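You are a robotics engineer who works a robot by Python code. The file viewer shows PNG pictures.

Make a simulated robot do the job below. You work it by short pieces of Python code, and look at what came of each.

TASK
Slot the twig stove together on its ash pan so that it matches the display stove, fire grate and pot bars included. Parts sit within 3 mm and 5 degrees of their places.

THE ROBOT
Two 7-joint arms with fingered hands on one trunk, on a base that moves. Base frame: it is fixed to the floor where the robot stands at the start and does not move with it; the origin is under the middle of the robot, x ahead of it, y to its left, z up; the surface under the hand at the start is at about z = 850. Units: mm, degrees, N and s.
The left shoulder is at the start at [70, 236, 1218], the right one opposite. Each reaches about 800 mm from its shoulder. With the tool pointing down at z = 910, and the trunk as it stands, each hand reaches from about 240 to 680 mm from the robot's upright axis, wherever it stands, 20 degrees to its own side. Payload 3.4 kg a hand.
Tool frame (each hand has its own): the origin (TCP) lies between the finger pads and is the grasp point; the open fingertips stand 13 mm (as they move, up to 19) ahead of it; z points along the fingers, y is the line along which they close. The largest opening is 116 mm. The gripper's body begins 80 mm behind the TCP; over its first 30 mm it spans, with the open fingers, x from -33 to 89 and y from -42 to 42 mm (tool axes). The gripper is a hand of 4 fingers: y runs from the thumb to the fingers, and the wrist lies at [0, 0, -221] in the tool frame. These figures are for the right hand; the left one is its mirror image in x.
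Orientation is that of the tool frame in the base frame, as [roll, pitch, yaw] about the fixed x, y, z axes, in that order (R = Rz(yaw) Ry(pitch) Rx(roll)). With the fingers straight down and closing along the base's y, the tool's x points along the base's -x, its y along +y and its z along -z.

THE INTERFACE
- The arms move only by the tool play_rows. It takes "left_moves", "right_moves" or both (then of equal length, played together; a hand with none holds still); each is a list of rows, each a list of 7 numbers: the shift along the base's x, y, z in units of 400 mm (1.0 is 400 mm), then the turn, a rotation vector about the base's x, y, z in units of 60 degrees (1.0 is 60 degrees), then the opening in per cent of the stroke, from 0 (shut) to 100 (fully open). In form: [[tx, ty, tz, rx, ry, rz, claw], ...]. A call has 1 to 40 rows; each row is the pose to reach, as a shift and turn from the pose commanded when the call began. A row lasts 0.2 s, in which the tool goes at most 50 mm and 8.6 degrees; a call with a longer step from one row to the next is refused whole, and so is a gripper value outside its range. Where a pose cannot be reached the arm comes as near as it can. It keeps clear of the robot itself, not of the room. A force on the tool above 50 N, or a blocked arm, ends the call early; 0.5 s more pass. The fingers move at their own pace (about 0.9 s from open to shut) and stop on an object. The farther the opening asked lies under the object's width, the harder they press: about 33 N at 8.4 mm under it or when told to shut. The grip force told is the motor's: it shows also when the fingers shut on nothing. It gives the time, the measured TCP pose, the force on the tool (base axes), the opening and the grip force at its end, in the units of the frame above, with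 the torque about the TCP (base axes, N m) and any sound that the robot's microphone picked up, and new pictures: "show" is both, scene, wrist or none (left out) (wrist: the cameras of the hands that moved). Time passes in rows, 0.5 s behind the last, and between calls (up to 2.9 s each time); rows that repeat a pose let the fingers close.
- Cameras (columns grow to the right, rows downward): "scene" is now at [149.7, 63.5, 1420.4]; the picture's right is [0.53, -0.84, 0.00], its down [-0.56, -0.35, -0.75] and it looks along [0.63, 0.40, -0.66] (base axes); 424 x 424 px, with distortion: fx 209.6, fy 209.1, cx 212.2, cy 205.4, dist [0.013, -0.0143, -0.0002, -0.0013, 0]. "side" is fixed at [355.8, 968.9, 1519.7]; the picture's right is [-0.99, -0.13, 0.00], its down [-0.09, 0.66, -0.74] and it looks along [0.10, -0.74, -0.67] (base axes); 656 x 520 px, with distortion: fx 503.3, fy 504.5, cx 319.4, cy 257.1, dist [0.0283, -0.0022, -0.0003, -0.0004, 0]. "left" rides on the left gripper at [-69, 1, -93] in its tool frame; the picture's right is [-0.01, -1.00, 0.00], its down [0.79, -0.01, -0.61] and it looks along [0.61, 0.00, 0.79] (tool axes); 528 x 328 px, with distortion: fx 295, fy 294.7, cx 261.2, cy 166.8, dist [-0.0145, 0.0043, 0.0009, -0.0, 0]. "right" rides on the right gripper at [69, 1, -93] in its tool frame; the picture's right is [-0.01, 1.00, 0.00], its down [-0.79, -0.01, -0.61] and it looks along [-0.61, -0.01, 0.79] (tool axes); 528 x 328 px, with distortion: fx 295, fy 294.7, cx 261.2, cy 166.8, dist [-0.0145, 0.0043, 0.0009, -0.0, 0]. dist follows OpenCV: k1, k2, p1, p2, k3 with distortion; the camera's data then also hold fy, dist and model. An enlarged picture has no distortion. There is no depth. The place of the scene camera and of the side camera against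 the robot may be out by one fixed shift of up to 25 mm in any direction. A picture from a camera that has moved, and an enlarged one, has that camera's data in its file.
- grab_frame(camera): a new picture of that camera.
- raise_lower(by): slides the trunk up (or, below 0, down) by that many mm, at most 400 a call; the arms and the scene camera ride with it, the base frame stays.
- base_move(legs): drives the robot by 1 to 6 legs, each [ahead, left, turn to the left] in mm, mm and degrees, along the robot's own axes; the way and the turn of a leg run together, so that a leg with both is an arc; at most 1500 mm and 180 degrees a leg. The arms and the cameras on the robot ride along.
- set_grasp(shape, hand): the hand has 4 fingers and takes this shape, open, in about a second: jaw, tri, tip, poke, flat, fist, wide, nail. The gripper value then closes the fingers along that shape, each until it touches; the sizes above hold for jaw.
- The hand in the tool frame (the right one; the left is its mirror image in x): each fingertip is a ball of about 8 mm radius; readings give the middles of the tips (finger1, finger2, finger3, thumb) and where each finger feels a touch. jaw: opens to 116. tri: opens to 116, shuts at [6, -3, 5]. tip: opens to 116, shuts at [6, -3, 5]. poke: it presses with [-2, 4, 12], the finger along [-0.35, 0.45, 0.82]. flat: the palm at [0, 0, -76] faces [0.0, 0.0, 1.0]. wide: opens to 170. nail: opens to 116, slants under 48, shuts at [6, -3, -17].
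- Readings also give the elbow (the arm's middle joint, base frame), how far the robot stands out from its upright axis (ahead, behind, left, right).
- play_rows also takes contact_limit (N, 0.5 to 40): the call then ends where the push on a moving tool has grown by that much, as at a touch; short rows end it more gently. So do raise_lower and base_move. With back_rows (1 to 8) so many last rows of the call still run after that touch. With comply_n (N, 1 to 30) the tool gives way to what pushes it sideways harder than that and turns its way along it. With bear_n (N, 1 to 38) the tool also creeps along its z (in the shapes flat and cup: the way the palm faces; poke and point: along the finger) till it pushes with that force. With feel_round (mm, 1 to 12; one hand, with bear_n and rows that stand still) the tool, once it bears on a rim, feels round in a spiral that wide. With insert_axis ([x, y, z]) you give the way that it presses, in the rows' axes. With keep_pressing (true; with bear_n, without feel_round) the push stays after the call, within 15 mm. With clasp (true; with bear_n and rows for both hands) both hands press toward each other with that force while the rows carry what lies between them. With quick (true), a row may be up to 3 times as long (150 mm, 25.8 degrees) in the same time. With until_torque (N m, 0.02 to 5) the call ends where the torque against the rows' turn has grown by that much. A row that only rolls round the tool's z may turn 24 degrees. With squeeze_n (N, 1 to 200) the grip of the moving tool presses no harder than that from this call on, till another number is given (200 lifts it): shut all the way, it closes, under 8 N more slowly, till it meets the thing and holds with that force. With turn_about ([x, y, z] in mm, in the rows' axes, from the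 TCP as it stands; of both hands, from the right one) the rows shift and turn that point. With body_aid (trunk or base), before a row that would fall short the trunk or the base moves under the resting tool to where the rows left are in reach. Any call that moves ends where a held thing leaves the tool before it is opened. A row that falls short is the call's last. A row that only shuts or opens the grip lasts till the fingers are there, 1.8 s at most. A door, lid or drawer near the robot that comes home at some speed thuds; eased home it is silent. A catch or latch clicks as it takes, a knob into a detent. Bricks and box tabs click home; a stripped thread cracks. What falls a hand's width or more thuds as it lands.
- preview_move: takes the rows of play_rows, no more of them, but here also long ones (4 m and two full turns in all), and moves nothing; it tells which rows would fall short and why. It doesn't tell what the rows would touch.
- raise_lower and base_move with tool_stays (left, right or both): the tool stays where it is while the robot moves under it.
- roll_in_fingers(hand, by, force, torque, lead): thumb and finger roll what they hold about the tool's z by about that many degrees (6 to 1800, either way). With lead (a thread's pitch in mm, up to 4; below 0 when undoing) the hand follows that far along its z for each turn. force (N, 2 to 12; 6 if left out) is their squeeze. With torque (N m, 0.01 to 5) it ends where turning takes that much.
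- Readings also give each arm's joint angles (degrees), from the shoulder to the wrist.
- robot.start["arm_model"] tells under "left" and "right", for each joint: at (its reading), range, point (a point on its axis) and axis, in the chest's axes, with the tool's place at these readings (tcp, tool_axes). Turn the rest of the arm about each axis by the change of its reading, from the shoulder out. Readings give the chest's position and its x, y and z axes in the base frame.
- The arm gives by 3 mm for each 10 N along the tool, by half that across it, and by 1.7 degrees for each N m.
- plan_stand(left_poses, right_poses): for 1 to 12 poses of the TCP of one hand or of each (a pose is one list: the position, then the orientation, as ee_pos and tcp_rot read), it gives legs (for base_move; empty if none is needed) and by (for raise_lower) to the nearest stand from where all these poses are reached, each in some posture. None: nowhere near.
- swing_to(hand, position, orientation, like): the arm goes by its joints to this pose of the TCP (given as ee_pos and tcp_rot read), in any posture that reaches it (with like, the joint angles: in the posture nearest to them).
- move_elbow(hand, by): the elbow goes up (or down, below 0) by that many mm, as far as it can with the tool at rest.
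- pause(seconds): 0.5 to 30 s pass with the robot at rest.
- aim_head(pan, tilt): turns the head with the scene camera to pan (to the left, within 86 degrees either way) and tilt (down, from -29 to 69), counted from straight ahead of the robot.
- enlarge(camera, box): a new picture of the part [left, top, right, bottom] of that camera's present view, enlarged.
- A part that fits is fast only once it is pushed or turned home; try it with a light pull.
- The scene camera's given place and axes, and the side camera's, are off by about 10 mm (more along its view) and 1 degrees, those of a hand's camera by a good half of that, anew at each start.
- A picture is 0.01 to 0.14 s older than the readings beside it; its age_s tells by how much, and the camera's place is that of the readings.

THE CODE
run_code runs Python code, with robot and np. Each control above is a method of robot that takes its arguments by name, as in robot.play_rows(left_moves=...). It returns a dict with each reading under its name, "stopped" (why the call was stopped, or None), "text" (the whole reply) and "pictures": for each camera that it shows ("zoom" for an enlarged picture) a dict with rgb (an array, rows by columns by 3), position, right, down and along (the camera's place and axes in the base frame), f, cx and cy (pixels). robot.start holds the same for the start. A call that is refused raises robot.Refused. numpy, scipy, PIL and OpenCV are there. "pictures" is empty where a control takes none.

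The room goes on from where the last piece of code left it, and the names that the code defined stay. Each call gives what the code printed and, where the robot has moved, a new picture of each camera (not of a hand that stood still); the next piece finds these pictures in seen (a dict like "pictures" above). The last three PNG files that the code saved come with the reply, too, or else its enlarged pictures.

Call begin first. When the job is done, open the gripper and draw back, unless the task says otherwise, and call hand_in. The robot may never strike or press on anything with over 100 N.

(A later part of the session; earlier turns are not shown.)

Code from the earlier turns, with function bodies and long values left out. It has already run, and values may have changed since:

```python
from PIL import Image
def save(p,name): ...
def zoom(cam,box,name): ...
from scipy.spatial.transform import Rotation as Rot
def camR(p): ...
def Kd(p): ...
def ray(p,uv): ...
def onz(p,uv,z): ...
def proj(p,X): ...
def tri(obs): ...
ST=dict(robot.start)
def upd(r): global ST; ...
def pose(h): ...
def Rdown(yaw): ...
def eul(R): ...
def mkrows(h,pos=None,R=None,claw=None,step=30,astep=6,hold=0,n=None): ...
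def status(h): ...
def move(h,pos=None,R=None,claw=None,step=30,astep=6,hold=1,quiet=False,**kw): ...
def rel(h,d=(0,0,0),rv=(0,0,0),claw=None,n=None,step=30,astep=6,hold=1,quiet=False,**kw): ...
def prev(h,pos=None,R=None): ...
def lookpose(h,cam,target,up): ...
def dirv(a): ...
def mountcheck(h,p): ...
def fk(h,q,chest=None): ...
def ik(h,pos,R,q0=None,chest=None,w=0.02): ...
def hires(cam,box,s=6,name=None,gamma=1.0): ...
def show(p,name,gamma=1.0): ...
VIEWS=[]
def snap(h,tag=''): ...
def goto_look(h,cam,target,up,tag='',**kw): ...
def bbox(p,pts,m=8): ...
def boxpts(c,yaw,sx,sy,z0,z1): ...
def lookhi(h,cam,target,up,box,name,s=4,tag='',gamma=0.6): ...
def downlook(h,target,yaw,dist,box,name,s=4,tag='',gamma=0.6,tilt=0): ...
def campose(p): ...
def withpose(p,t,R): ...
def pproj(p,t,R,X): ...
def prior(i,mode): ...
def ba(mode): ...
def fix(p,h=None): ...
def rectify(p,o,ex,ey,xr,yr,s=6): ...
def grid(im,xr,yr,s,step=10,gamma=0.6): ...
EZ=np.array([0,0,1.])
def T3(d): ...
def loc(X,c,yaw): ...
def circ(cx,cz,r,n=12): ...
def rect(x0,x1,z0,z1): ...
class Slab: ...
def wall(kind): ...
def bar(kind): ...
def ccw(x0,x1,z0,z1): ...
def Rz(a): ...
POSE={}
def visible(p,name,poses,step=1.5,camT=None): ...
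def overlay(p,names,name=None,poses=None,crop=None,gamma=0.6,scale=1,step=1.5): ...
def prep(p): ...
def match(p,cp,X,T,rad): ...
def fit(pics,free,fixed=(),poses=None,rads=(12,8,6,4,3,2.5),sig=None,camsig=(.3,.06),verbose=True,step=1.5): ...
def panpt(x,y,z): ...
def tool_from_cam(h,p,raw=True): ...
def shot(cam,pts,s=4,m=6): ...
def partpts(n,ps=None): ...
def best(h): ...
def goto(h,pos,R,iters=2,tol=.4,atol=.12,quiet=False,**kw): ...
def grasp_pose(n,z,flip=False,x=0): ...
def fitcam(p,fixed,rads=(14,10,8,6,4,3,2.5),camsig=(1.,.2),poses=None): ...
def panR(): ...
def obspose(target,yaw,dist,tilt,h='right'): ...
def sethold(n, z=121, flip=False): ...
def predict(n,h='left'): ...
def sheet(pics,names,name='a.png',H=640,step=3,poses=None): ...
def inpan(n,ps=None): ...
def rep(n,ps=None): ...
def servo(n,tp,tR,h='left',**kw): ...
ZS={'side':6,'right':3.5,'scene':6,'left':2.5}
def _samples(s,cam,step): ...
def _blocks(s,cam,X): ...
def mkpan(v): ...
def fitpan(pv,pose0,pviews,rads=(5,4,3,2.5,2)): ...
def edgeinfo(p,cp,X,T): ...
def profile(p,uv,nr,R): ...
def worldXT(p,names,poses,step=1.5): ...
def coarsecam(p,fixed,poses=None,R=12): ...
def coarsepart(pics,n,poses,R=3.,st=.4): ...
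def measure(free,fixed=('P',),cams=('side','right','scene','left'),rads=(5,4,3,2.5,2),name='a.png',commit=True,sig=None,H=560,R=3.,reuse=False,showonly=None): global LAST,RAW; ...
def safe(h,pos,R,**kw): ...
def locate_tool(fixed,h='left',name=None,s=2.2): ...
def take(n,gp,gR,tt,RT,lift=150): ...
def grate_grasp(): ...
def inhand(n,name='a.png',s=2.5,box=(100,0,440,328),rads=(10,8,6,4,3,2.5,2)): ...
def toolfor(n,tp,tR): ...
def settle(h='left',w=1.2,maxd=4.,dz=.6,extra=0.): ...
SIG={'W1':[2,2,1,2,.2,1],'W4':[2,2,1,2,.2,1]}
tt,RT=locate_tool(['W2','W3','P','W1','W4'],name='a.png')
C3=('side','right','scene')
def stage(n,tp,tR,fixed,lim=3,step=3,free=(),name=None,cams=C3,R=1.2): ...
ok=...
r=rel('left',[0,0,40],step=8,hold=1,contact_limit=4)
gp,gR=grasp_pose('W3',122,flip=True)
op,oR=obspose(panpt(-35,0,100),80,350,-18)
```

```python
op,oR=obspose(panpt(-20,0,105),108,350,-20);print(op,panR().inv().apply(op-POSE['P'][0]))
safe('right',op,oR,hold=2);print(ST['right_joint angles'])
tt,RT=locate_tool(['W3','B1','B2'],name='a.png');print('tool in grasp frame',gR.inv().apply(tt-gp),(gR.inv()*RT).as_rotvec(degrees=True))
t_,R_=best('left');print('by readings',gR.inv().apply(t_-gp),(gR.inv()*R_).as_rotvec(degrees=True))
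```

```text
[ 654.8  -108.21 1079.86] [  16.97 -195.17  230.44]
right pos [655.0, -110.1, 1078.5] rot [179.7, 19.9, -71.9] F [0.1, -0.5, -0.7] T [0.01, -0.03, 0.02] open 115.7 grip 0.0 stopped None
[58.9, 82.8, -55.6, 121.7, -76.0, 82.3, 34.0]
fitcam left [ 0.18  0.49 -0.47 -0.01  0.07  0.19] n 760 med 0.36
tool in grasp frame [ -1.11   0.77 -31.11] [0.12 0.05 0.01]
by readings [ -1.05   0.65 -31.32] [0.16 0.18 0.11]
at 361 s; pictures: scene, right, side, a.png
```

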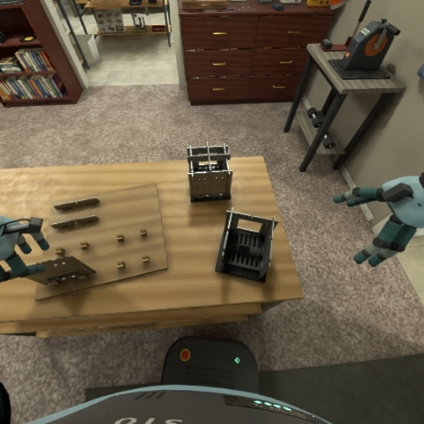

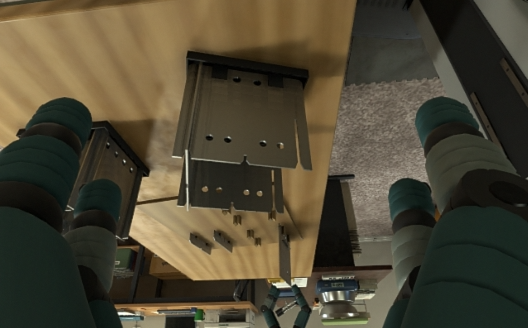

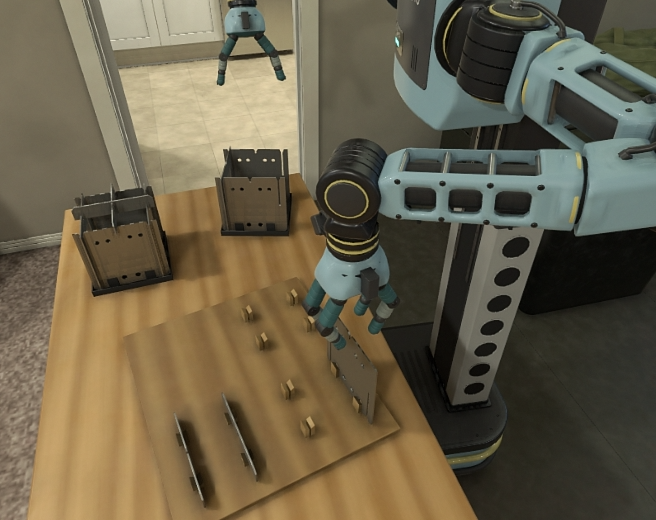

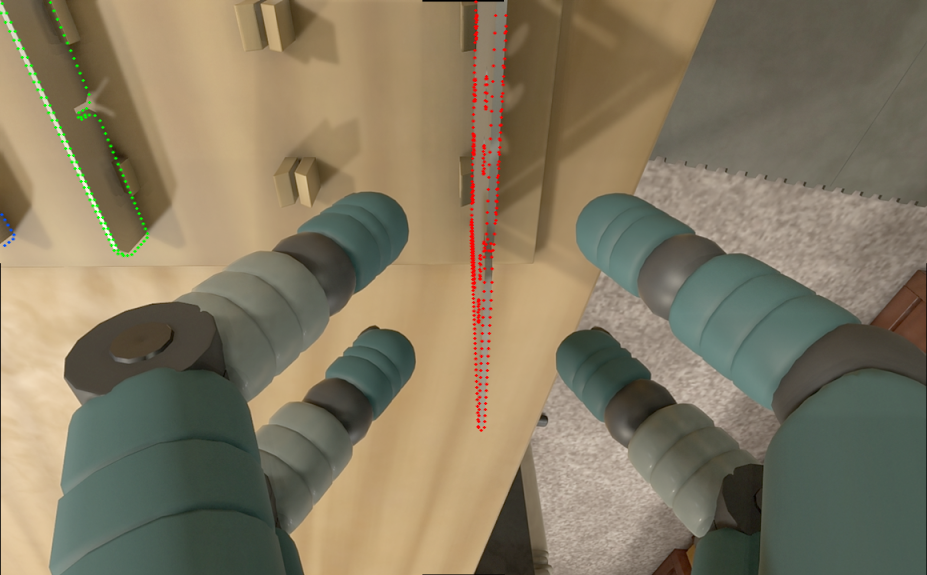

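```python
take('W3',gp,gR,tt,RT,165)
sethold('W3',121,flip=True)
safe('left',[520,340,1148],Rdown(20),step=22,astep=5);print(ST['left_joint angles'])
a,b=toolfor('W3',[-54.6,0.2,178],Rz(-90));safe('left',a,b,step=22,astep=5,hold=1);print(ST['left_joint angles'])
a,b=toolfor('W3',[-54.6,0.2,150],Rz(-90));safe('left',a,b,step=10,hold=3)
predict('W3');rep('W3')
F4=['P','W1','W4','W2']
measure(['W3'],F4,R=3,H=500,cams=C3);
```

```text
left pos [383.8, 510.5, 980.4] rot [-178.7, -0.2, 124.6] F [0.9, 0.4, -0.5] T [-0.01, 0.01, -0.01] open 34.2 grip 0.0 stopped None
left pos [383.0, 511.4, 979.6] rot [-178.8, -0.3, 124.4] F [-0.2, 0.1, -0.1] T [0.01, -0.01, -0.04] open 0.1 grip 33.0 stopped None
[[-19.3, 6.1, 5.9], [19.1, 5.9, 4.2], [19.1, -5.2, 3.4], [-18.5, -5.4, 4.9]] [[-19.4, 1.3, 5.1], [18.2, 1.7, 4.2], [19.2, 0.2, 4.3], [-18.0, -0.2, 3.8]]
left pos [381.9, 510.8, 1011.1] rot [-178.8, -0.2, 124.2] F [-0.8, 0.3, -2.4] T [0.0, 0.03, 0.01] open 0.1 grip 32.8 stopped None
[0.38, -0.4, -2.35]
left pos [383.1, 511.3, 1144.5] rot [-179.2, -0.4, 124.2] F [-0.5, 0.4, -4.1] T [0.02, 0.01, 0.02] open 0.1 grip 32.8 stopped None
[-0.27, -0.07, -2.17] [[-18.7, 6.3, 3.6], [19.1, 5.9, 4.2], [19.1, -5.2, 3.4], [-18.5, -5.4, 4.9]] [[-19.7, 1.3, 3.9], [19.0, 2.2, 4.3], [18.9, -0.2, 4.4], [-17.7, -0.1, 3.6]]
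left pos [518.0, 338.4, 1148.6] rot [180.0, -0.1, -159.9] F [-0.9, -0.2, -3.0] T [-0.01, 0.0, 0.0] open 0.1 grip 32.8 stopped None
[109.9, 62.5, -92.2, 127.5, -75.1, 95.8, -19.3]
left pos [560.9, 78.2, 1149.2] rot [179.8, 0.2, -83.3] F [0.4, -0.8, -3.2] T [0.0, 0.0, -0.01] open 0.1 grip 33.0 stopped None
[113.5, 7.7, -93.6, 102.3, -69.2, 85.3, 84.7]
left pos [558.3, 76.6, 1119.2] rot [179.8, 0.2, -82.9] F [0.6, -0.6, -3.7] T [-0.01, -0.01, -0.02] open 0.1 grip 33.3 stopped None
W3 in pan: base [-55.79  -0.16 149.17] ypr [-89.88   0.23  -0.21] top [-55.31  -0.67 279.17]
s0:W3 n616 0.26 | s0:P n628 0.31 | s0:W1 n717 0.48 | s0:W4 n557 0.34 | s0:W2 n470 0.14 | r1:W3 n715 0.22 | r1:P n389 0.31 | r1:W1 n523 0.50 | r1:W4 n613 0.33 | r1:W2 n445 0.30 | s2:W3 n660 0.29 | s2:P n344 0.14 | s2:W1 n409 0.48 | s2:W4 n269 0.21 | s2:W2 n146 0.29
W3 [560.22  79.1  998.99] ypr [-83.59   1.11   0.62] d [-0.03 -0.23  0.18  0.84  0.88 -0.65] sd [0.11 0.05 0.13 0.04 0.09 0.04]
W3 in pan: base [-54.3    2.19 149.57] ypr [-90.53   1.11   0.62] top [-55.72  -0.32 279.53]
at 382 s; pictures: scene, left, side, a.png
```

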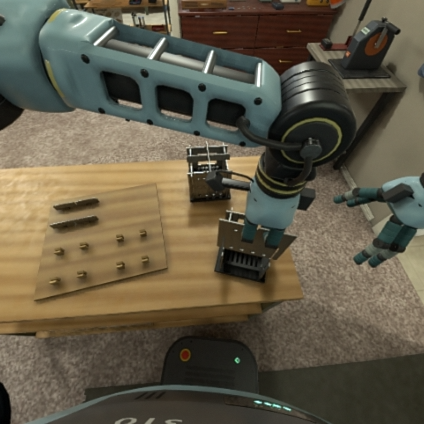

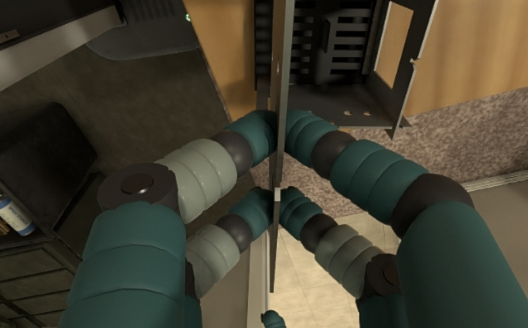

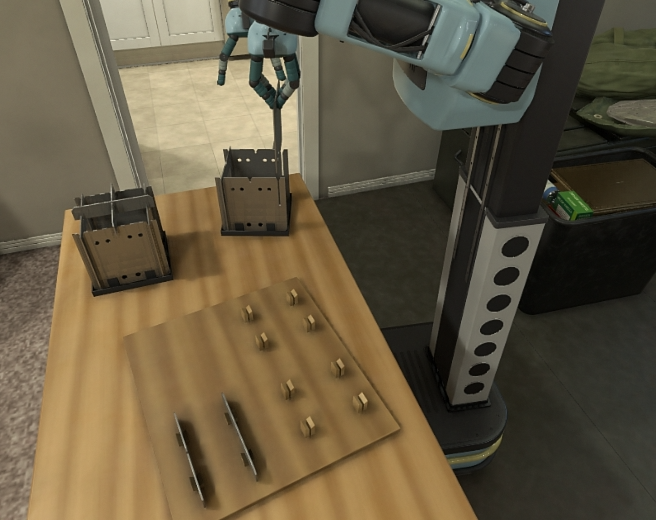

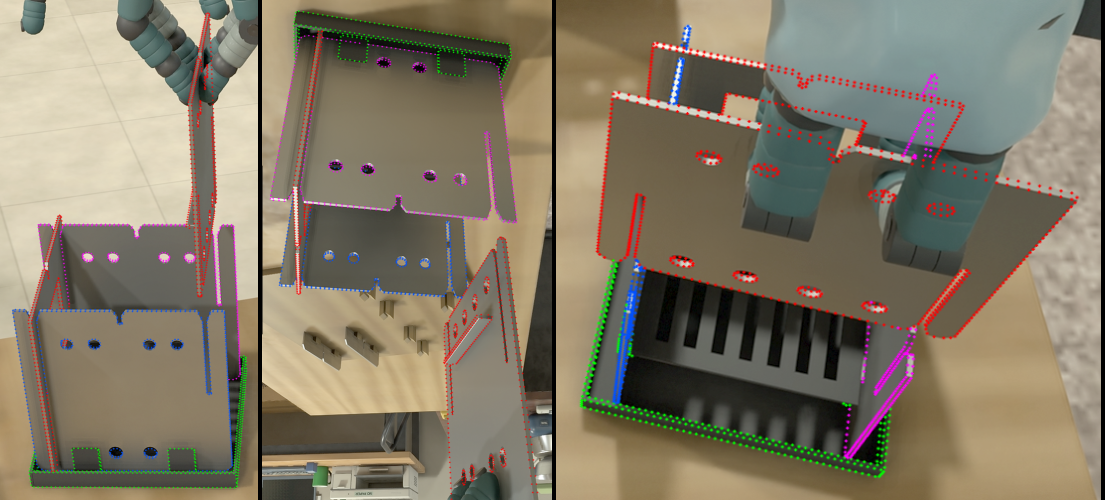

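```python
def near(n,tp,tR,dp=.6,da=.35):
    t,R=inpan(n);e=t-np.array(tp);a=(R*tR.inv()).as_rotvec(degrees=True);print('   off',e,a);return np.abs(e[:2]).max()<dp and np.abs(a).max()<da
def align(n,tp,tR,fixed,tries=4,dp=.6,da=.35,cams=C3):
    for i in range(tries):
        t,R=inpan(n);e=(tR*R.inv()).as_rotvec();g=1 if np.degrees(np.linalg.norm(e))>.9 else .65
        r=servo(n,tp,Rot.from_rotvec(e*g)*R,contact_limit=3,step=3);assert not r['stopped']
        measure([n],fixed,R=1.5,cams=cams,name=None)
        if near(n,tp,tR,dp,da): return True
    return False
ok=align('W3',[-54.6,.2,138],Rz(-90),F4)
if ok:
    R_=inpan('W3')[1]
    ok=stage('W3',[-54.6,.2,112],R_,F4,step=2)
    if ok: ok=stage('W3',[-54.6,.2,76],inpan('W3')[1],F4,name='a.png')
```

```text
shift [  0.98   0.47 -11.54] turn [-1.17  0.48  0.54]
left pos [561.8, 77.0, 1109.4] rot [179.5, -0.5, -82.4] F [-0.5, -0.2, -2.5] T [0.0, 0.01, 0.0] open 0.1 grip 33.5 stopped None
meanF [0.22, -0.14, -2.96]
s0:W3 n620 0.22 | s0:P n601 0.31 | s0:W1 n718 0.48 | s0:W4 n553 0.39 | s0:W2 n475 0.15 | r1:W3 n732 0.22 | r1:P n408 0.28 | r1:W1 n499 0.50 | r1:W4 n578 0.30 | r1:W2 n443 0.27 | s2:W3 n661 0.30 | s2:P n353 0.15 | s2:W1 n455 0.49 | s2:W4 n270 0.17 | s2:W2 n158 0.29
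W3 [561.09  77.41 986.85] ypr [-83.45   0.11   0.15] d [-0.06  0.08 -0.27  0.15  0.11 -0.39] sd [0.11 0.05 0.12 0.04 0.08 0.04]
W3 in pan: base [-53.64   0.4  137.43] ypr [-90.39   0.11   0.15] top [-53.98   0.14 267.43]
   off [ 0.96  0.2  -0.57] [ 0.11 -0.15 -0.39]
shift [-0.74 -0.14  0.57] turn [-0.09  0.09  0.25]
left pos [560.8, 77.8, 1108.7] rot [179.6, -1.0, -82.1] F [0.2, -0.9, -2.7] T [0.0, 0.01, -0.05] open 0.1 grip 32.6 stopped None
meanF [-0.02, 0.18, -2.86]
s0:W3 n628 0.25 | s0:P n614 0.32 | s0:W1 n710 0.48 | s0:W4 n559 0.39 | s0:W2 n476 0.15 | r1:W3 n742 0.23 | r1:P n410 0.28 | r1:W1 n505 0.48 | r1:W4 n612 0.33 | r1:W2 n443 0.28 | s2:W3 n664 0.31 | s2:P n357 0.14 | s2:W1 n455 0.46 | s2:W4 n266 0.16 | s2:W2 n152 0.27
W3 [560.62  76.32 987.58] ypr [-83.06  -0.43   0.26] d [ 0.18  0.04 -0.14  0.21 -0.47  0.14] sd [0.11 0.05 0.12 0.04 0.08 0.04]
W3 in pan: base [-54.23  -0.62 138.16] ypr [-89.99  -0.43   0.26] top [-54.83   0.35 268.15]
   off [ 0.37 -0.82  0.16] [-0.43 -0.26  0.01]
shift [-0.04  0.23 -0.15] turn [ 0.26  0.2  -0.01]
left pos [560.7, 77.5, 1108.5] rot [179.0, -0.6, -82.1] F [-0.2, -0.4, -3.0] T [0.01, 0.03, 0.01] open 0.1 grip 33.3 stopped None
meanF [0.4, -0.08, -2.41]
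s0:W3 n594 0.23 | s0:P n617 0.32 | s0:W1 n720 0.49 | s0:W4 n548 0.39 | s0:W2 n467 0.15 | r1:W3 n726 0.24 | r1:P n404 0.32 | r1:W1 n502 0.51 | r1:W4 n599 0.32 | r1:W2 n440 0.29 | s2:W3 n655 0.29 | s2:P n353 0.12 | s2:W1 n441 0.49 | s2:W4 n273 0.19 | s2:W2 n163 0.29
W3 [559.17  76.51 987.3 ] ypr [-83.12  -0.08  -0.35] d [-0.1   0.03 -0.23 -0.44  0.07 -0.06] sd [0.11 0.05 0.12 0.04 0.08 0.04]
W3 in pan: base [-55.65  -0.26 137.87] ypr [-90.06  -0.08  -0.35] top [-54.86  -0.07 267.87]
   off [-1.05 -0.46 -0.13] [-0.08  0.35 -0.06]
shift [0.53 0.41 0.13] turn [ 0.08 -0.22  0.04]
left pos [561.2, 77.9, 1108.8] rot [179.6, -0.7, -82.2] F [-0.9, 0.4, -1.3] T [0.0, -0.03, 0.03] open 0.1 grip 33.4 stopped None
meanF [-0.26, -0.14, -2.49]
s0:W3 n617 0.20 | s0:P n630 0.32 | s0:W1 n728 0.50 | s0:W4 n560 0.38 | s0:W2 n466 0.15 | r1:W3 n736 0.22 | r1:P n403 0.25 | r1:W1 n499 0.50 | r1:W4 n595 0.31 | r1:W2 n446 0.27 | s2:W3 n657 0.31 | s2:P n356 0.16 | s2:W1 n452 0.52 | s2:W4 n268 0.21 | s2:W2 n158 0.27
W3 [560.71  77.42 987.85] ypr [-83.21  -0.01   0.12] d [ 0.03 -0.03  0.13  0.24  0.02 -0.13] sd [0.11 0.05 0.12 0.04 0.08 0.04]
W3 in pan: base [-54.02   0.46 138.43] ypr [-90.15  -0.01   0.12] top [-54.3    0.48 268.43]
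   off [0.58 0.26 0.43] [-0.01 -0.12 -0.15]
shift [ -0.55  -0.33 -26.43] turn [0. 0. 0.]
left pos [560.7, 76.9, 1082.2] rot [179.5, -0.7, -82.2] F [0.6, -0.2, -2.4] T [-0.01, -0.01, -0.03] open 0.1 grip 33.4 stopped None
meanF [0.27, 0.0, -2.71]
s0:W3 n558 0.29 | s0:P n617 0.31 | s0:W1 n672 0.48 | s0:W4 n501 0.42 | s0:W2 n471 0.12 | r1:W3 n754 0.24 | r1:P n393 0.32 | r1:W1 n460 0.47 | r1:W4 n568 0.33 | r1:W2 n449 0.30 | s2:W3 n603 0.30 | s2:P n361 0.12 | s2:W1 n479 0.55 | s2:W4 n242 0.23 | s2:W2 n233 0.26
W3 [559.57  77.19 961.11] ypr [-83.24  -0.     0.04] d [-0.19 -0.07 -0.07 -0.08  0.01 -0.03] sd [0.1  0.05 0.12 0.04 0.09 0.04]
W3 in pan: base [-55.17   0.37 111.69] ypr [-90.18  -0.     0.04] top [-55.26   0.37 241.69]
shift [  0.59  -0.1  -35.69] turn [0. 0. 0.]
left pos [561.3, 76.9, 1047.0] rot [179.5, -0.8, -82.3] F [0.3, -0.6, -2.7] T [0.01, 0.04, -0.02] open 0.1 grip 32.8 stopped None
meanF [-0.07, -0.2, -2.85]
s0:W3 n498 0.37 | s0:P n611 0.32 | s0:W1 n628 0.50 | s0:W4 n467 0.34 | s0:W2 n471 0.11 | r1:W3 n601 0.28 | r1:P n401 0.24 | r1:W1 n382 0.49 | r1:W4 n495 0.30 | r1:W2 n443 0.29 | s2:W3 n560 0.31 | s2:P n386 0.15 | s2:W1 n458 0.42 | s2:W4 n234 0.37 | s2:W2 n268 0.45
W3 [560.18  77.29 925.82] ypr [-83.3   -0.01  -0.11] d [-0.13  0.12  0.32 -0.15 -0.01 -0.06] sd [0.1  0.05 0.13 0.05 0.1  0.04]
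W3 in pan: base [-54.56   0.39  76.4 ] ypr [-90.24  -0.01  -0.11] top [-54.3    0.41 206.4 ]
at 393 s; pictures: scene, left, side, a.png
```

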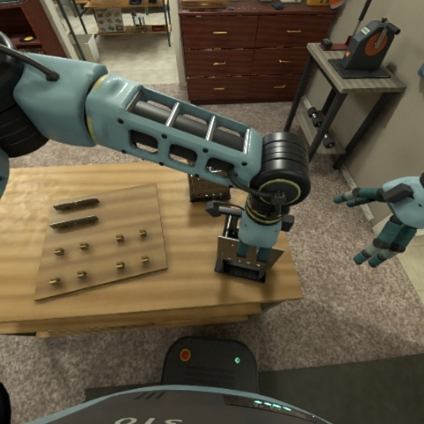

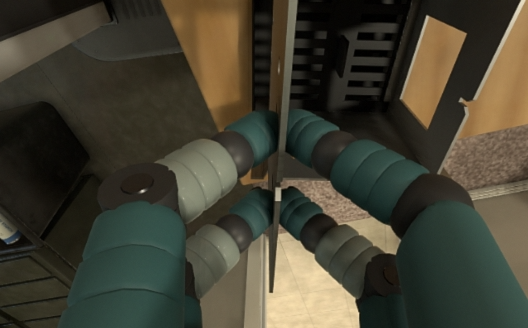

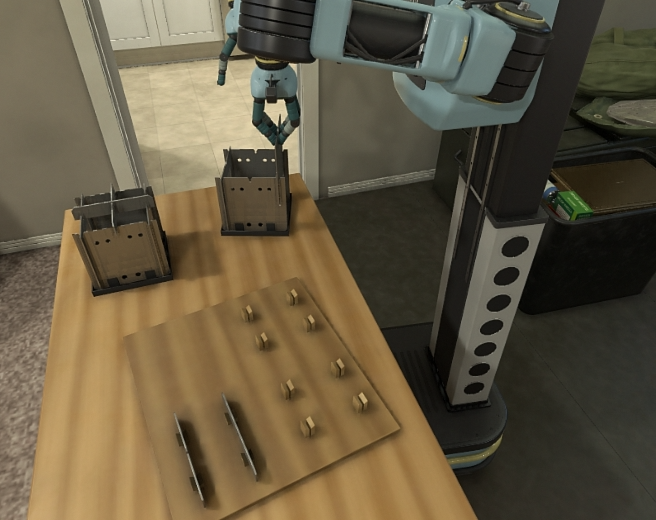

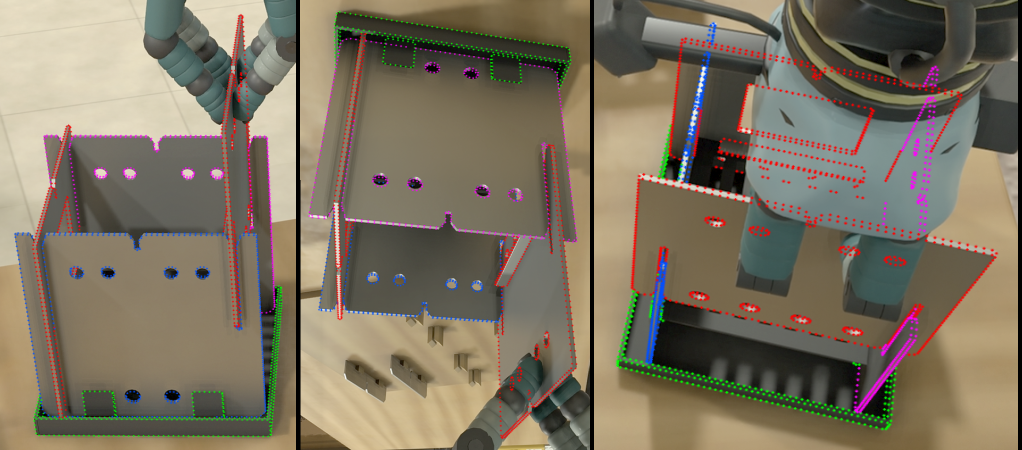

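```python
ok=stage('W3',[-54.6,.35,43],inpan('W3')[1],F4,step=2)
if ok: ok=stage('W3',[-54.6,.35,22],inpan('W3')[1],F4,step=1.5,lim=2.5)
if ok: ok=stage('W3',[-54.6,.35,5.5],inpan('W3')[1],F4,step=1.5)
if ok:
    ok=settle(w=2.4,maxd=4.2)
measure(['W3','W2','W1','W4'],['P'],R=2.5,cams=C3,name='a.png',H=450,sig=SIG);
```

```text
shift [ -0.04  -0.05 -33.4 ] turn [0. 0. 0.]
left pos [561.4, 77.4, 1013.8] rot [179.5, -0.8, -82.3] F [0.3, 1.0, -1.8] T [-0.03, 0.0, 0.02] open 0.1 grip 33.0 stopped None
meanF [-0.27, -0.19, -2.59]
s0:W3 n399 0.21 | s0:P n613 0.34 | s0:W1 n607 0.54 | s0:W4 n369 0.41 | s0:W2 n465 0.13 | r1:W3 n490 0.18 | r1:P n381 0.33 | r1:W1 n381 0.44 | r1:W4 n504 0.35 | r1:W2 n449 0.31 | s2:W3 n512 0.25 | s2:P n350 0.11 | s2:W1 n424 0.33 | s2:W4 n232 0.21 | s2:W2 n316 0.56
W3 [559.65  77.22 892.59] ypr [-83.35  -0.01  -0.32] d [-0.08 -0.01  0.08 -0.21  0.   -0.05] sd [0.1  0.05 0.15 0.05 0.11 0.04]
W3 in pan: base [-55.09   0.38  43.17] ypr [-90.29  -0.01  -0.32] top [-54.36   0.4  173.16]
shift [  0.5    0.03 -21.17] turn [-0. -0. -0.]
left pos [561.5, 76.7, 991.6] rot [179.3, -0.7, -82.3] F [-0.6, 0.4, -2.6] T [0.03, -0.01, 0.02] open 0.1 grip 33.1 stopped None
meanF [-0.98, -0.24, -2.28]
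s0:W3 n374 0.14 | s0:P n599 0.36 | s0:W1 n610 0.52 | s0:W4 n302 0.43 | s0:W2 n466 0.12 | r1:W3 n428 0.13 | r1:P n412 0.37 | r1:W1 n356 0.47 | r1:W4 n494 0.40 | r1:W2 n444 0.29 | s2:W3 n484 0.29 | s2:P n332 0.09 | s2:W1 n424 0.38 | s2:W4 n289 0.25 | s2:W2 n388 0.80
W3 [559.38  77.19 871.12] ypr [-83.48   0.01  -0.49] d [-0.21 -0.14 -0.06 -0.17  0.02 -0.13] sd [0.11 0.06 0.17 0.05 0.12 0.05]
W3 in pan: base [-55.36   0.39  21.7 ] ypr [-90.42   0.01  -0.49] top [-54.24   0.36 151.69]
shift [  0.76   0.05 -16.2 ] turn [0. 0. 0.]
left pos [563.3, 76.0, 981.3] rot [179.2, -0.7, -82.2] F [-3.5, 0.0, -3.1] T [-0.01, 0.03, 0.0] open 0.1 grip 33.5 stopped stopped in row 9 (left hand): the force on the tool changed by as much as was asked; the commanded pose now lies on the row's line, as far along as the tool got
meanF [-0.98, -0.24, -2.28]
s0:W3 n340 0.60 | s0:P n463 0.64 | s0:W1 n597 0.89 | s0:W4 n324 0.77 | s0:W2 n472 1.34 | r1:W3 n348 0.33 | r1:P n384 0.69 | r1:W1 n364 0.58 | r1:W4 n460 0.19 | r1:W2 n448 0.70 | s2:W3 n420 0.51 | s2:P n328 0.18 | s2:W1 n362 0.44 | s2:W4 n307 0.27 | s2:W2 n369 0.94
W3 [558.69  76.15 861.08] ypr [-82.32  -0.19  -0.62] d [-0.32  0.18  0.48  0.17  0.52 -0.42] sd [0.13 0.07 0.28 0.08 0.16 0.05]
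W3 in pan: base [-56.18  -0.56  11.65] ypr [-89.25  -0.19  -0.62] top [-54.78  -0.12 141.65]
s0:W3 n328 0.59 | s0:W2 n457 0.12 | s0:W1 n584 0.55 | s0:W4 n334 0.58 | s0:P n538 0.28 | r1:W3 n345 0.34 | r1:W2 n444 0.28 | r1:W1 n360 0.58 | r1:W4 n458 0.27 | r1:P n373 0.23 | s2:W3 n446 0.86 | s2:W2 n363 0.84 | s2:W1 n398 0.68 | s2:W4 n292 0.30 | s2:P n343 0.13
W3 [558.85  77.01 861.76] ypr [-82.42   0.46  -1.  ] d [-0.37 -0.1   0.17 -0.38  0.65 -0.09] sd [0.16 0.08 0.29 0.07 0.16 0.06]
W2 [669.05  90.73 852.89] ypr [96.9   0.04  0.78] d [ 0.53  0.35 -0.75  0.62  0.01  0.05] sd [0.21 0.08 0.26 0.07 0.23 0.06]
W1 [608.62 139.73 852.83] ypr [-172.58   -0.17   -0.85] d [ 0.09 -0.26  0.34 -0.58 -0.21  0.22] sd [0.1  0.14 0.11 0.11 0.08 0.1 ]
W4 [622.13  28.39 852.8 ] ypr [ 7.15  0.18 -0.45] d [-0.3  -0.05  0.02 -0.29  0.21  0.1 ] sd [0.09 0.14 0.12 0.12 0.07 0.12]
W3 in pan: base [-55.91   0.27  12.33] ypr [-89.35   0.46  -1.  ] top [-53.64  -0.74 142.31]
W2 in pan: base [55.15  0.59  3.46] ypr [89.97  0.04  0.78] top [ 56.92   0.68 133.45]
W1 in pan: base [ 1.07 56.53  3.41] ypr [-179.51   -0.17   -0.85] top [  1.48  54.61 133.39]
W4 in pan: base [  1.04 -55.63   3.38] ypr [ 0.22  0.18 -0.45] top [  1.44 -54.6  133.37]
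at 404 s; pictures: scene, left, side, a.png
```

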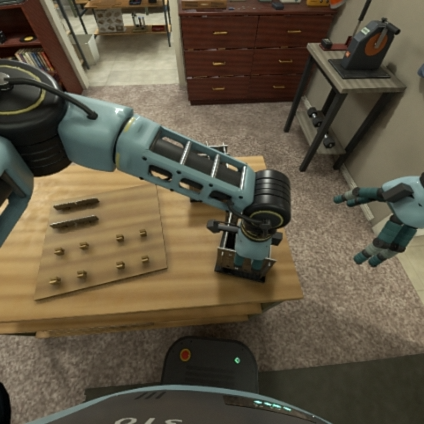

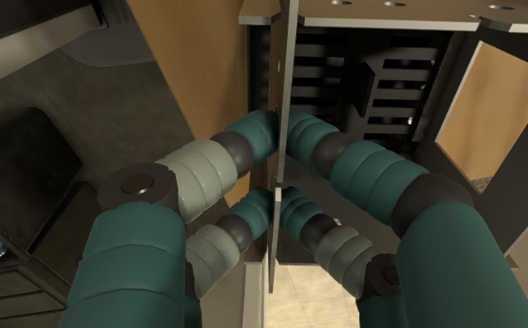

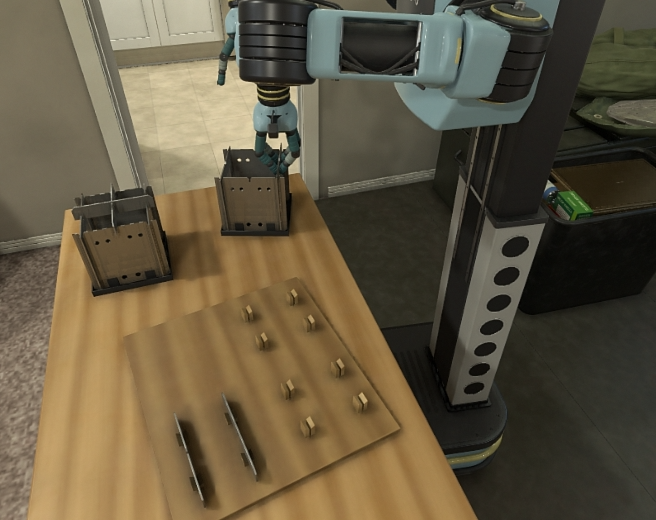

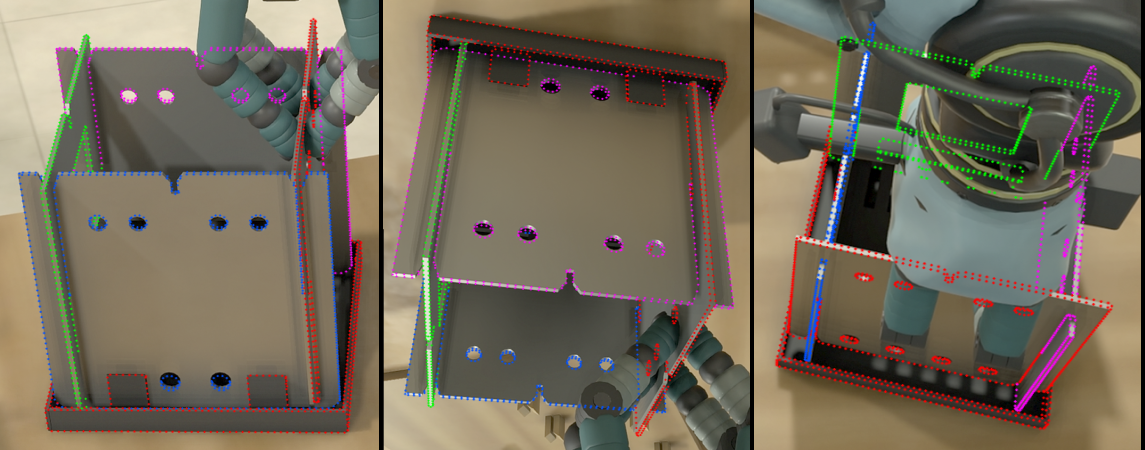

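```python
def relax(n=3,tol=.6,k=.4):
    for i in range(n):
        r=rel('left',[0,0,0],n=1,hold=8,quiet=True);F=np.array(ST['left_mean force']);print('F',F,ST['left_torque'])
        if np.linalg.norm(F[:2])<tol: return
        rel('left',np.r_[np.clip(F[:2]*k,-1.2,1.2),0],n=2,hold=1,quiet=True)
relax(4)
r=rel('left',[0,0,-6],step=1,hold=4,contact_limit=3);print(r.get('left_mean force'))
relax(2)
POSE['W3']=(panpt(-54.6,.3,5.7),panR()*Rz(-90));POSE['W2']=(panpt(55.2,.4,3.3),panR()*Rz(90));POSE['W1']=(panpt(.6,55.4,3.2),panR()*Rz(180));POSE['W4']=(panpt(.5,-55,3.2),panR())
measure(['W3','W2','W1','W4'],['P'],R=2,cams=C3,name='a.png',H=450,sig=SIG);
```

```text
F [-2.81 -0.2  -3.47] [0.0, 0.01, 0.04]
F [-0.07 -0.1  -2.33] [-0.03, 0.03, 0.0]
left pos [562.0, 75.9, 974.9] rot [179.2, -0.7, -81.9] F [-0.2, 0.5, -2.1] T [0.0, -0.02, 0.03] open 0.1 grip 32.9 stopped None
[0.39, -0.36, -2.33]
F [ 0.14  0.03 -2.76] [0.02, -0.01, 0.01]
s0:W3 n319 0.14 | s0:W2 n474 0.10 | s0:W1 n550 0.48 | s0:W4 n329 0.62 | s0:P n549 0.28 | r1:W3 n365 0.10 | r1:W2 n433 0.24 | r1:W1 n346 0.46 | r1:W4 n469 0.24 | r1:P n382 0.22 | s2:W3 n430 0.47 | s2:W2 n345 0.92 | s2:W1 n388 0.60 | s2:W4 n317 0.29 | s2:P n327 0.11
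W3 [559.3   76.83 854.03] ypr [-83.2   -0.16  -0.82] d [-0.08 -0.07 -2.03 -0.82 -0.16 -0.13] sd [0.16 0.08 0.21 0.06 0.14 0.05]
W2 [669.03  90.66 852.87] ypr [96.9   0.01  0.56] d [ 0.11  0.4   0.01  0.56  0.01 -0.03] sd [0.19 0.08 0.26 0.07 0.22 0.05]
W1 [608.59 139.47 852.63] ypr [-172.69   -0.02   -0.7 ] d [ 0.15 -0.82  0.14 -0.7  -0.02  0.38] sd [0.1  0.14 0.11 0.11 0.08 0.1 ]
W4 [622.06  28.38 852.74] ypr [ 7.05  0.07 -0.48] d [ 0.1  -0.43  0.25 -0.48  0.07  0.12] sd [0.09 0.14 0.12 0.11 0.07 0.11]
W3 in pan: base [-55.49   0.04   4.61] ypr [-90.13  -0.16  -0.82] top [-53.62   0.41 134.6 ]
W2 in pan: base [55.11  0.52  3.45] ypr [89.97  0.01  0.56] top [ 56.38   0.53 133.44]
W1 in pan: base [ 1.01 56.27  3.21] ypr [-179.62   -0.02   -0.7 ] top [  1.06  54.68 133.2 ]
W4 in pan: base [  0.97 -55.63   3.32] ypr [ 0.12  0.07 -0.48] top [  1.12 -54.53 133.31]
at 412 s; pictures: scene, left, side, a.png
```

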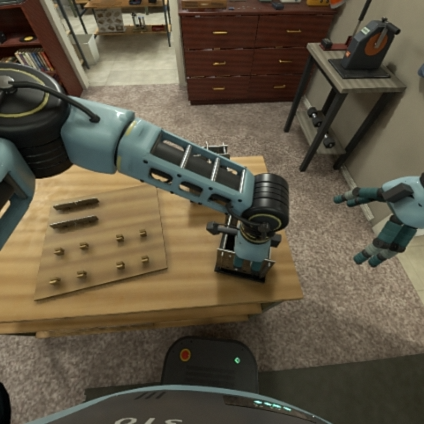

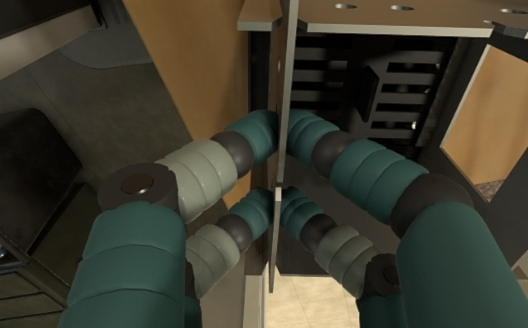

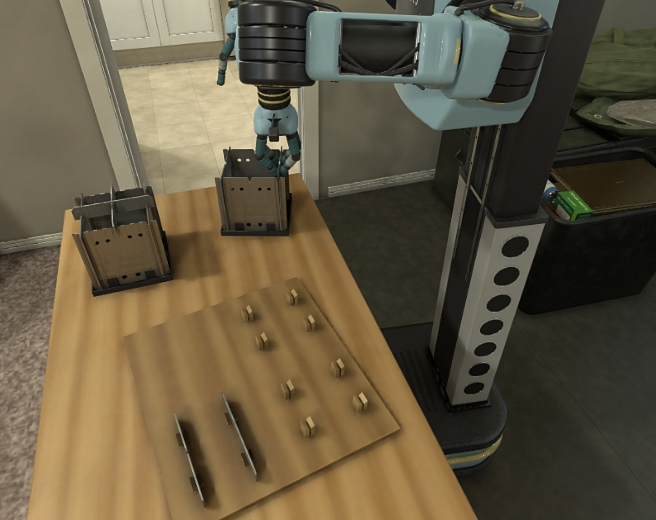

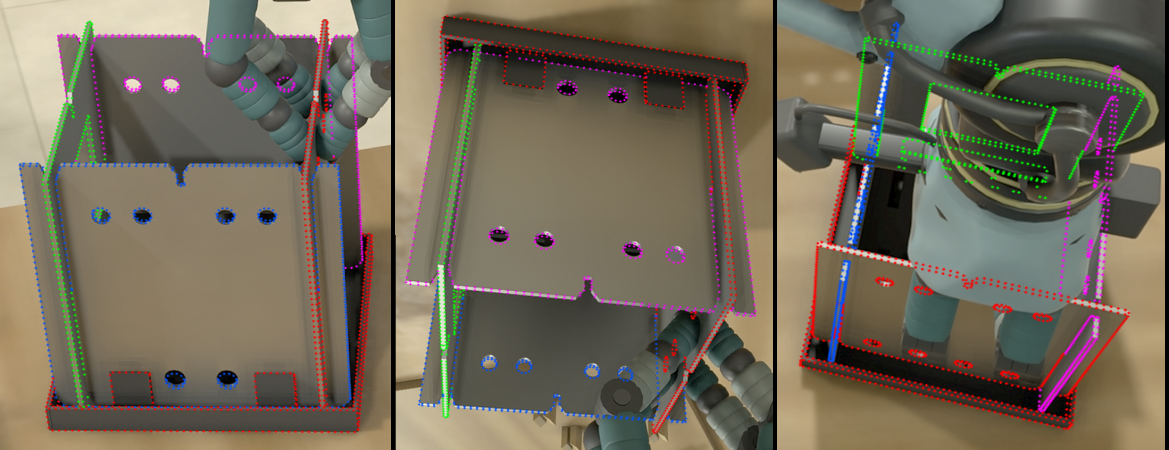

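```python
r=rel('left',panR().apply([-1.3,0,0]),n=3,hold=8);print(ST['left_mean force'])
relax(2,tol=.8,k=.25)
ok=settle(w=2.4,maxd=3.0);print(ok)
measure(['W3','W2','W1','W4'],['P'],R=1.5,cams=C3,name=None,sig=SIG)
if ok:
    rel('left',[0,0,.3],n=1,hold=2,quiet=True)
    rel('left',claw=12,hold=4,quiet=True);rel('left',claw=30,hold=3,quiet=True)
    r=rel('left',[0,0,40],step=8,hold=1,contact_limit=4);assert not r['stopped']
    safe('left',panpt(0,30,240),Rdown(96.9),hold=3)
    ZS['left']=4
    measure(['W3','W2','W1','W4','G'],['P'],R=1,cams=('side','right','scene','left'),sig=SIG,H=450);ZS['left']=2.5
```

```text
left pos [559.9, 76.5, 975.1] rot [179.4, -0.8, -82.1] F [2.0, 0.1, -2.1] T [-0.03, -0.05, -0.01] open 0.1 grip 32.9 stopped None
[1.62, 0.07, -2.13]
F [ 1.9  -0.01 -1.9 ] [0.01, -0.04, 0.05]
F [ 0.8   0.21 -2.5 ] [-0.01, -0.1, -0.02]
0.6 [0.59, 0.18, -2.49] [0.0, -0.07, -0.01]
1.2 [0.71, -0.06, -2.44] [0.0, -0.04, 0.0]
1.8 [0.36, -0.28, -1.91] [-0.01, 0.01, 0.01]
2.4 [0.83, -0.1, -1.57] [0.03, -0.02, 0.03]
3.0 [1.44, -1.06, 2.03] [0.01, -0.01, 0.0]
True
s0:W3 n307 0.11 | s0:W2 n479 0.11 | s0:W1 n590 0.48 | s0:W4 n352 0.62 | s0:P n555 0.27 | r1:W3 n338 0.10 | r1:W2 n438 0.28 | r1:W1 n348 0.47 | r1:W4 n469 0.27 | r1:P n396 0.26 | s2:W3 n435 0.46 | s2:W2 n396 0.88 | s2:W1 n382 0.67 | s2:W4 n304 0.26 | s2:P n323 0.10
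W3 [559.18  77.37 852.51] ypr [-83.31   0.14  -0.32] d [-0.23  0.09 -0.81  0.51  0.3  -0.11] sd [0.16 0.08 0.21 0.06 0.14 0.05]
W2 [668.99  90.72 852.7 ] ypr [96.9  -0.03  0.28] d [ 0.09  0.04  0.33 -0.28 -0.04 -0.01] sd [0.19 0.08 0.26 0.07 0.22 0.05]
W1 [608.23 139.31 852.57] ypr [-172.71   -0.03   -0.53] d [ 0.08  0.05  0.05  0.17 -0.01 -0.02] sd [0.09 0.13 0.11 0.1  0.08 0.1 ]
W4 [621.32  28.34 852.64] ypr [ 7.07  0.08 -0.57] d [-0.04 -0.03  0.   -0.09  0.01  0.02] sd [0.09 0.13 0.12 0.11 0.07 0.11]
W3 in pan: base [-55.54   0.6    3.09] ypr [-90.24   0.14  -0.32] top [-54.82   0.28 133.09]
W2 in pan: base [55.09  0.59  3.28] ypr [89.96 -0.03  0.28] top [ 55.71   0.52 133.28]
W1 in pan: base [ 0.64 56.16  3.15] ypr [-179.65   -0.03   -0.53] top [  0.71  54.97 133.15]
W4 in pan: base [  0.23 -55.58   3.22] ypr [ 0.14  0.08 -0.57] top [  0.4  -54.28 133.22]
left pos [561.1, 77.9, 1012.9] rot [179.3, -0.7, -82.0] F [0.9, -0.2, -0.9] T [-0.01, -0.01, -0.01] open 35.3 grip 0.1 stopped None
left pos [609.8, 110.8, 1089.7] rot [-179.9, 0.0, -83.0] F [-0.8, 0.8, 0.0] T [0.0, 0.04, -0.02] open 35.4 grip 0.0 stopped None
s0:W3 n412 0.17 | s0:W2 n474 0.11 | s0:W1 n586 0.66 | s0:W4 n437 0.60 | s0:P n597 0.31 | r1:W3 n419 0.09 | r1:W2 n439 0.31 | r1:W1 n417 0.35 | r1:W4 n486 0.31 | r1:G n16 0.52 | r1:P n399 0.19 | s2:W3 n561 0.37 | s2:W2 n598 0.37 | s2:W1 n386 0.52 | s2:W4 n426 0.17 | s2:G n193 0.55 | s2:P n335 0.31 | l3:W3 n297 0.54 | l3:W2 n492 0.28 | l3:W1 n330 0.57 | l3:W4 n329 0.40 | l3:G n201 0.43 | l3:P n110 0.43
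W3 [559.24  77.53 852.67] ypr [-83.24   0.13  -0.12] d [-0.2   0.06  0.09  0.19 -0.01  0.07] sd [0.11 0.07 0.17 0.05 0.11 0.04]
W2 [669.01  90.55 852.86] ypr [96.87  0.07  0.04] d [ 0.13  0.19  0.22 -0.24  0.1  -0.03] sd [0.11 0.07 0.22 0.05 0.1  0.04]
W1 [608.15 138.19 852.69] ypr [-172.89   -0.04    0.04] d [ 0.12  0.27  0.32  0.56 -0.01 -0.18] sd [0.08 0.09 0.1  0.06 0.07 0.06]
W4 [621.26  28.53 852.68] ypr [ 6.99  0.05 -0.67] d [-0.07 -0.17  0.24 -0.1  -0.03 -0.08] sd [0.08 0.11 0.1  0.09 0.06 0.07]
G [614.86  84.13 884.5 ] ypr [97.01  0.47 -0.45] d [-0.35  0.15  0.45 -0.11  0.05 -0.08] sd [0.2  0.11 0.34 0.37 0.45 0.18]
W3 in pan: base [-55.46   0.75   3.24] ypr [-90.18   0.13  -0.12] top [-55.18   0.45 133.24]
W2 in pan: base [55.08  0.42  3.43] ypr [89.94  0.07  0.04] top [ 55.16   0.57 133.43]
W1 in pan: base [ 0.42 55.05  3.26] ypr [-179.82   -0.04    0.04] top [  0.5   55.14 133.26]
W4 in pan: base [  0.19 -55.38   3.26] ypr [ 0.06  0.05 -0.67] top [  0.3  -53.87 133.25]
G in pan: base [ 0.56  0.58 35.08] ypr [90.07  0.47 -0.45]
at 437 s; pictures: scene, left, side, a.png
```

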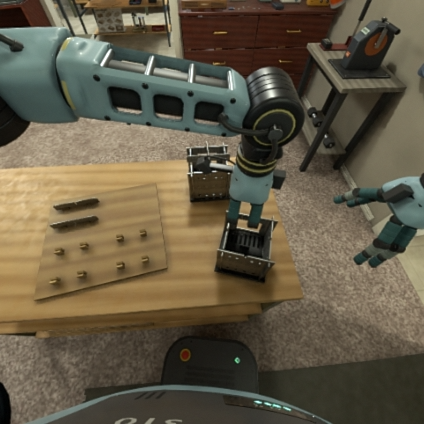

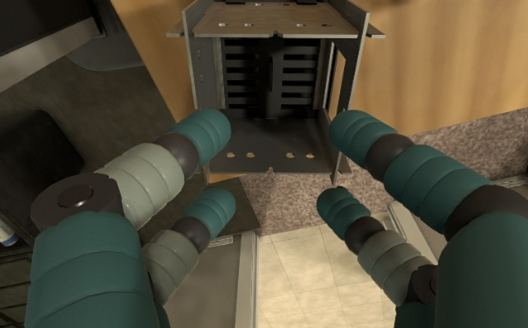

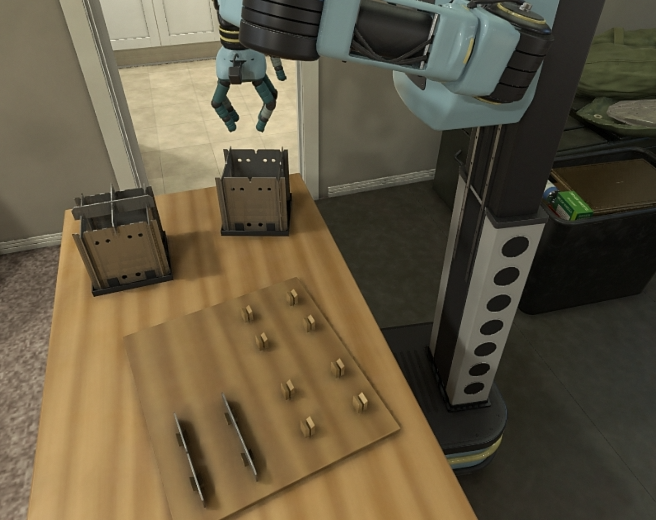

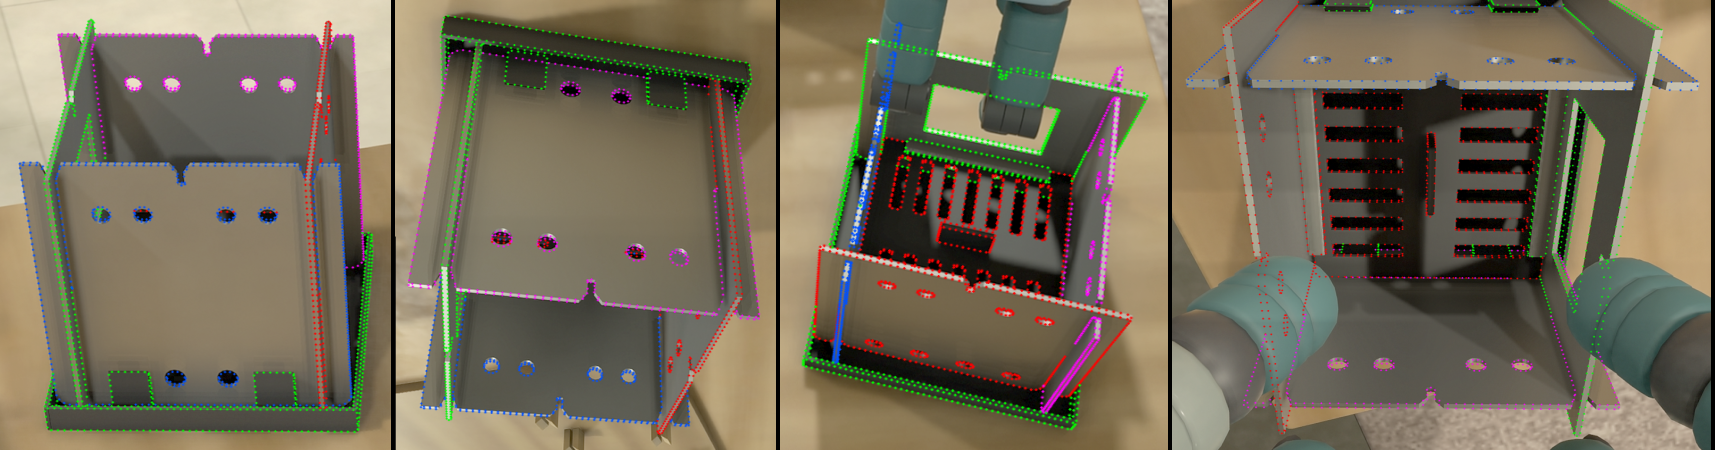

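```python
ims=[]
for n,vi,sg in(('B2',7,1),('B1',6,1),('B1',10,-1)):
    t,R=POSE[n];o=t+R.apply([0,sg*4.3,0]);ims.append(grid(rectify(VIEWS[vi]['c'],o,R.apply([1,0,0]),EZ,(-75,75),(-8,36),6),(-75,75),(-8,36),6))
Image.fromarray(np.vstack(ims)).save('a.png')
for n in('B1','B2'): print(POSE[n][0],POSE[n][1].as_euler('ZYX',degrees=True))
```

```text
[524.94 607.05 858.28] [124.34   0.15   0.13]
[582.94 646.78 858.46] [124.33   0.04  -0.1 ]
at 437 s; pictures: a.png
```

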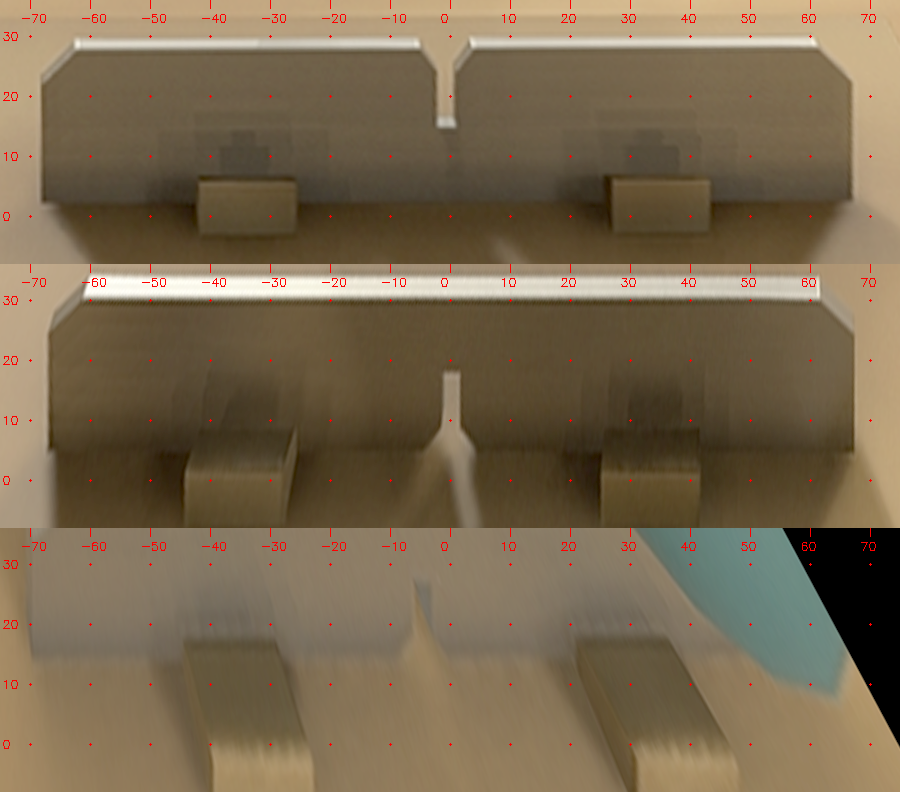

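```python
gp,gR=grasp_pose('B2',21)
rel('left',claw=22,hold=1,quiet=True)
safe('left',[570,420,1080],Rdown(115))
safe('left',gp+[0,0,130],gR)
safe('left',gp+[0,0,40],gR,step=20,hold=3);print(ST['left_joint angles'])
tt,RT=locate_tool(['B1','B2'],name='a.png');print('tool in grasp frame',gR.inv().apply(tt-gp),(gR.inv()*RT).as_rotvec(degrees=True))
t_,R_=best('left');print('by readings',gR.inv().apply(t_-gp),(gR.inv()*R_).as_rotvec(degrees=True))
```

```text
left pos [568.4, 421.1, 1078.3] rot [-180.0, 0.0, -65.2] F [0.3, 0.1, 0.9] T [-0.04, 0.04, 0.01] open 24.4 grip 0.1 stopped None
left pos [584.8, 649.9, 1010.4] rot [179.7, -0.3, -55.6] F [0.0, 1.1, -0.1] T [-0.01, -0.01, -0.01] open 24.4 grip 0.0 stopped None
left pos [584.1, 644.4, 919.5] rot [179.9, 0.1, -55.6] F [-0.4, 0.7, -0.1] T [-0.02, 0.0, 0.01] open 24.4 grip 0.1 stopped None
[87.4, 60.0, -112.6, 63.5, -79.6, 65.4, 20.9]
fitcam left [ 0.31  0.41 -0.15 -0.08  0.06 -0.26] n 403 med 0.48
tool in grasp frame [  0.11   0.89 -40.21] [ 0.23 -0.71 -0.08]
by readings [  1.62   1.75 -40.85] [-0.3  -0.07 -0.09]
at 445 s; pictures: scene, left, side, a.png
```

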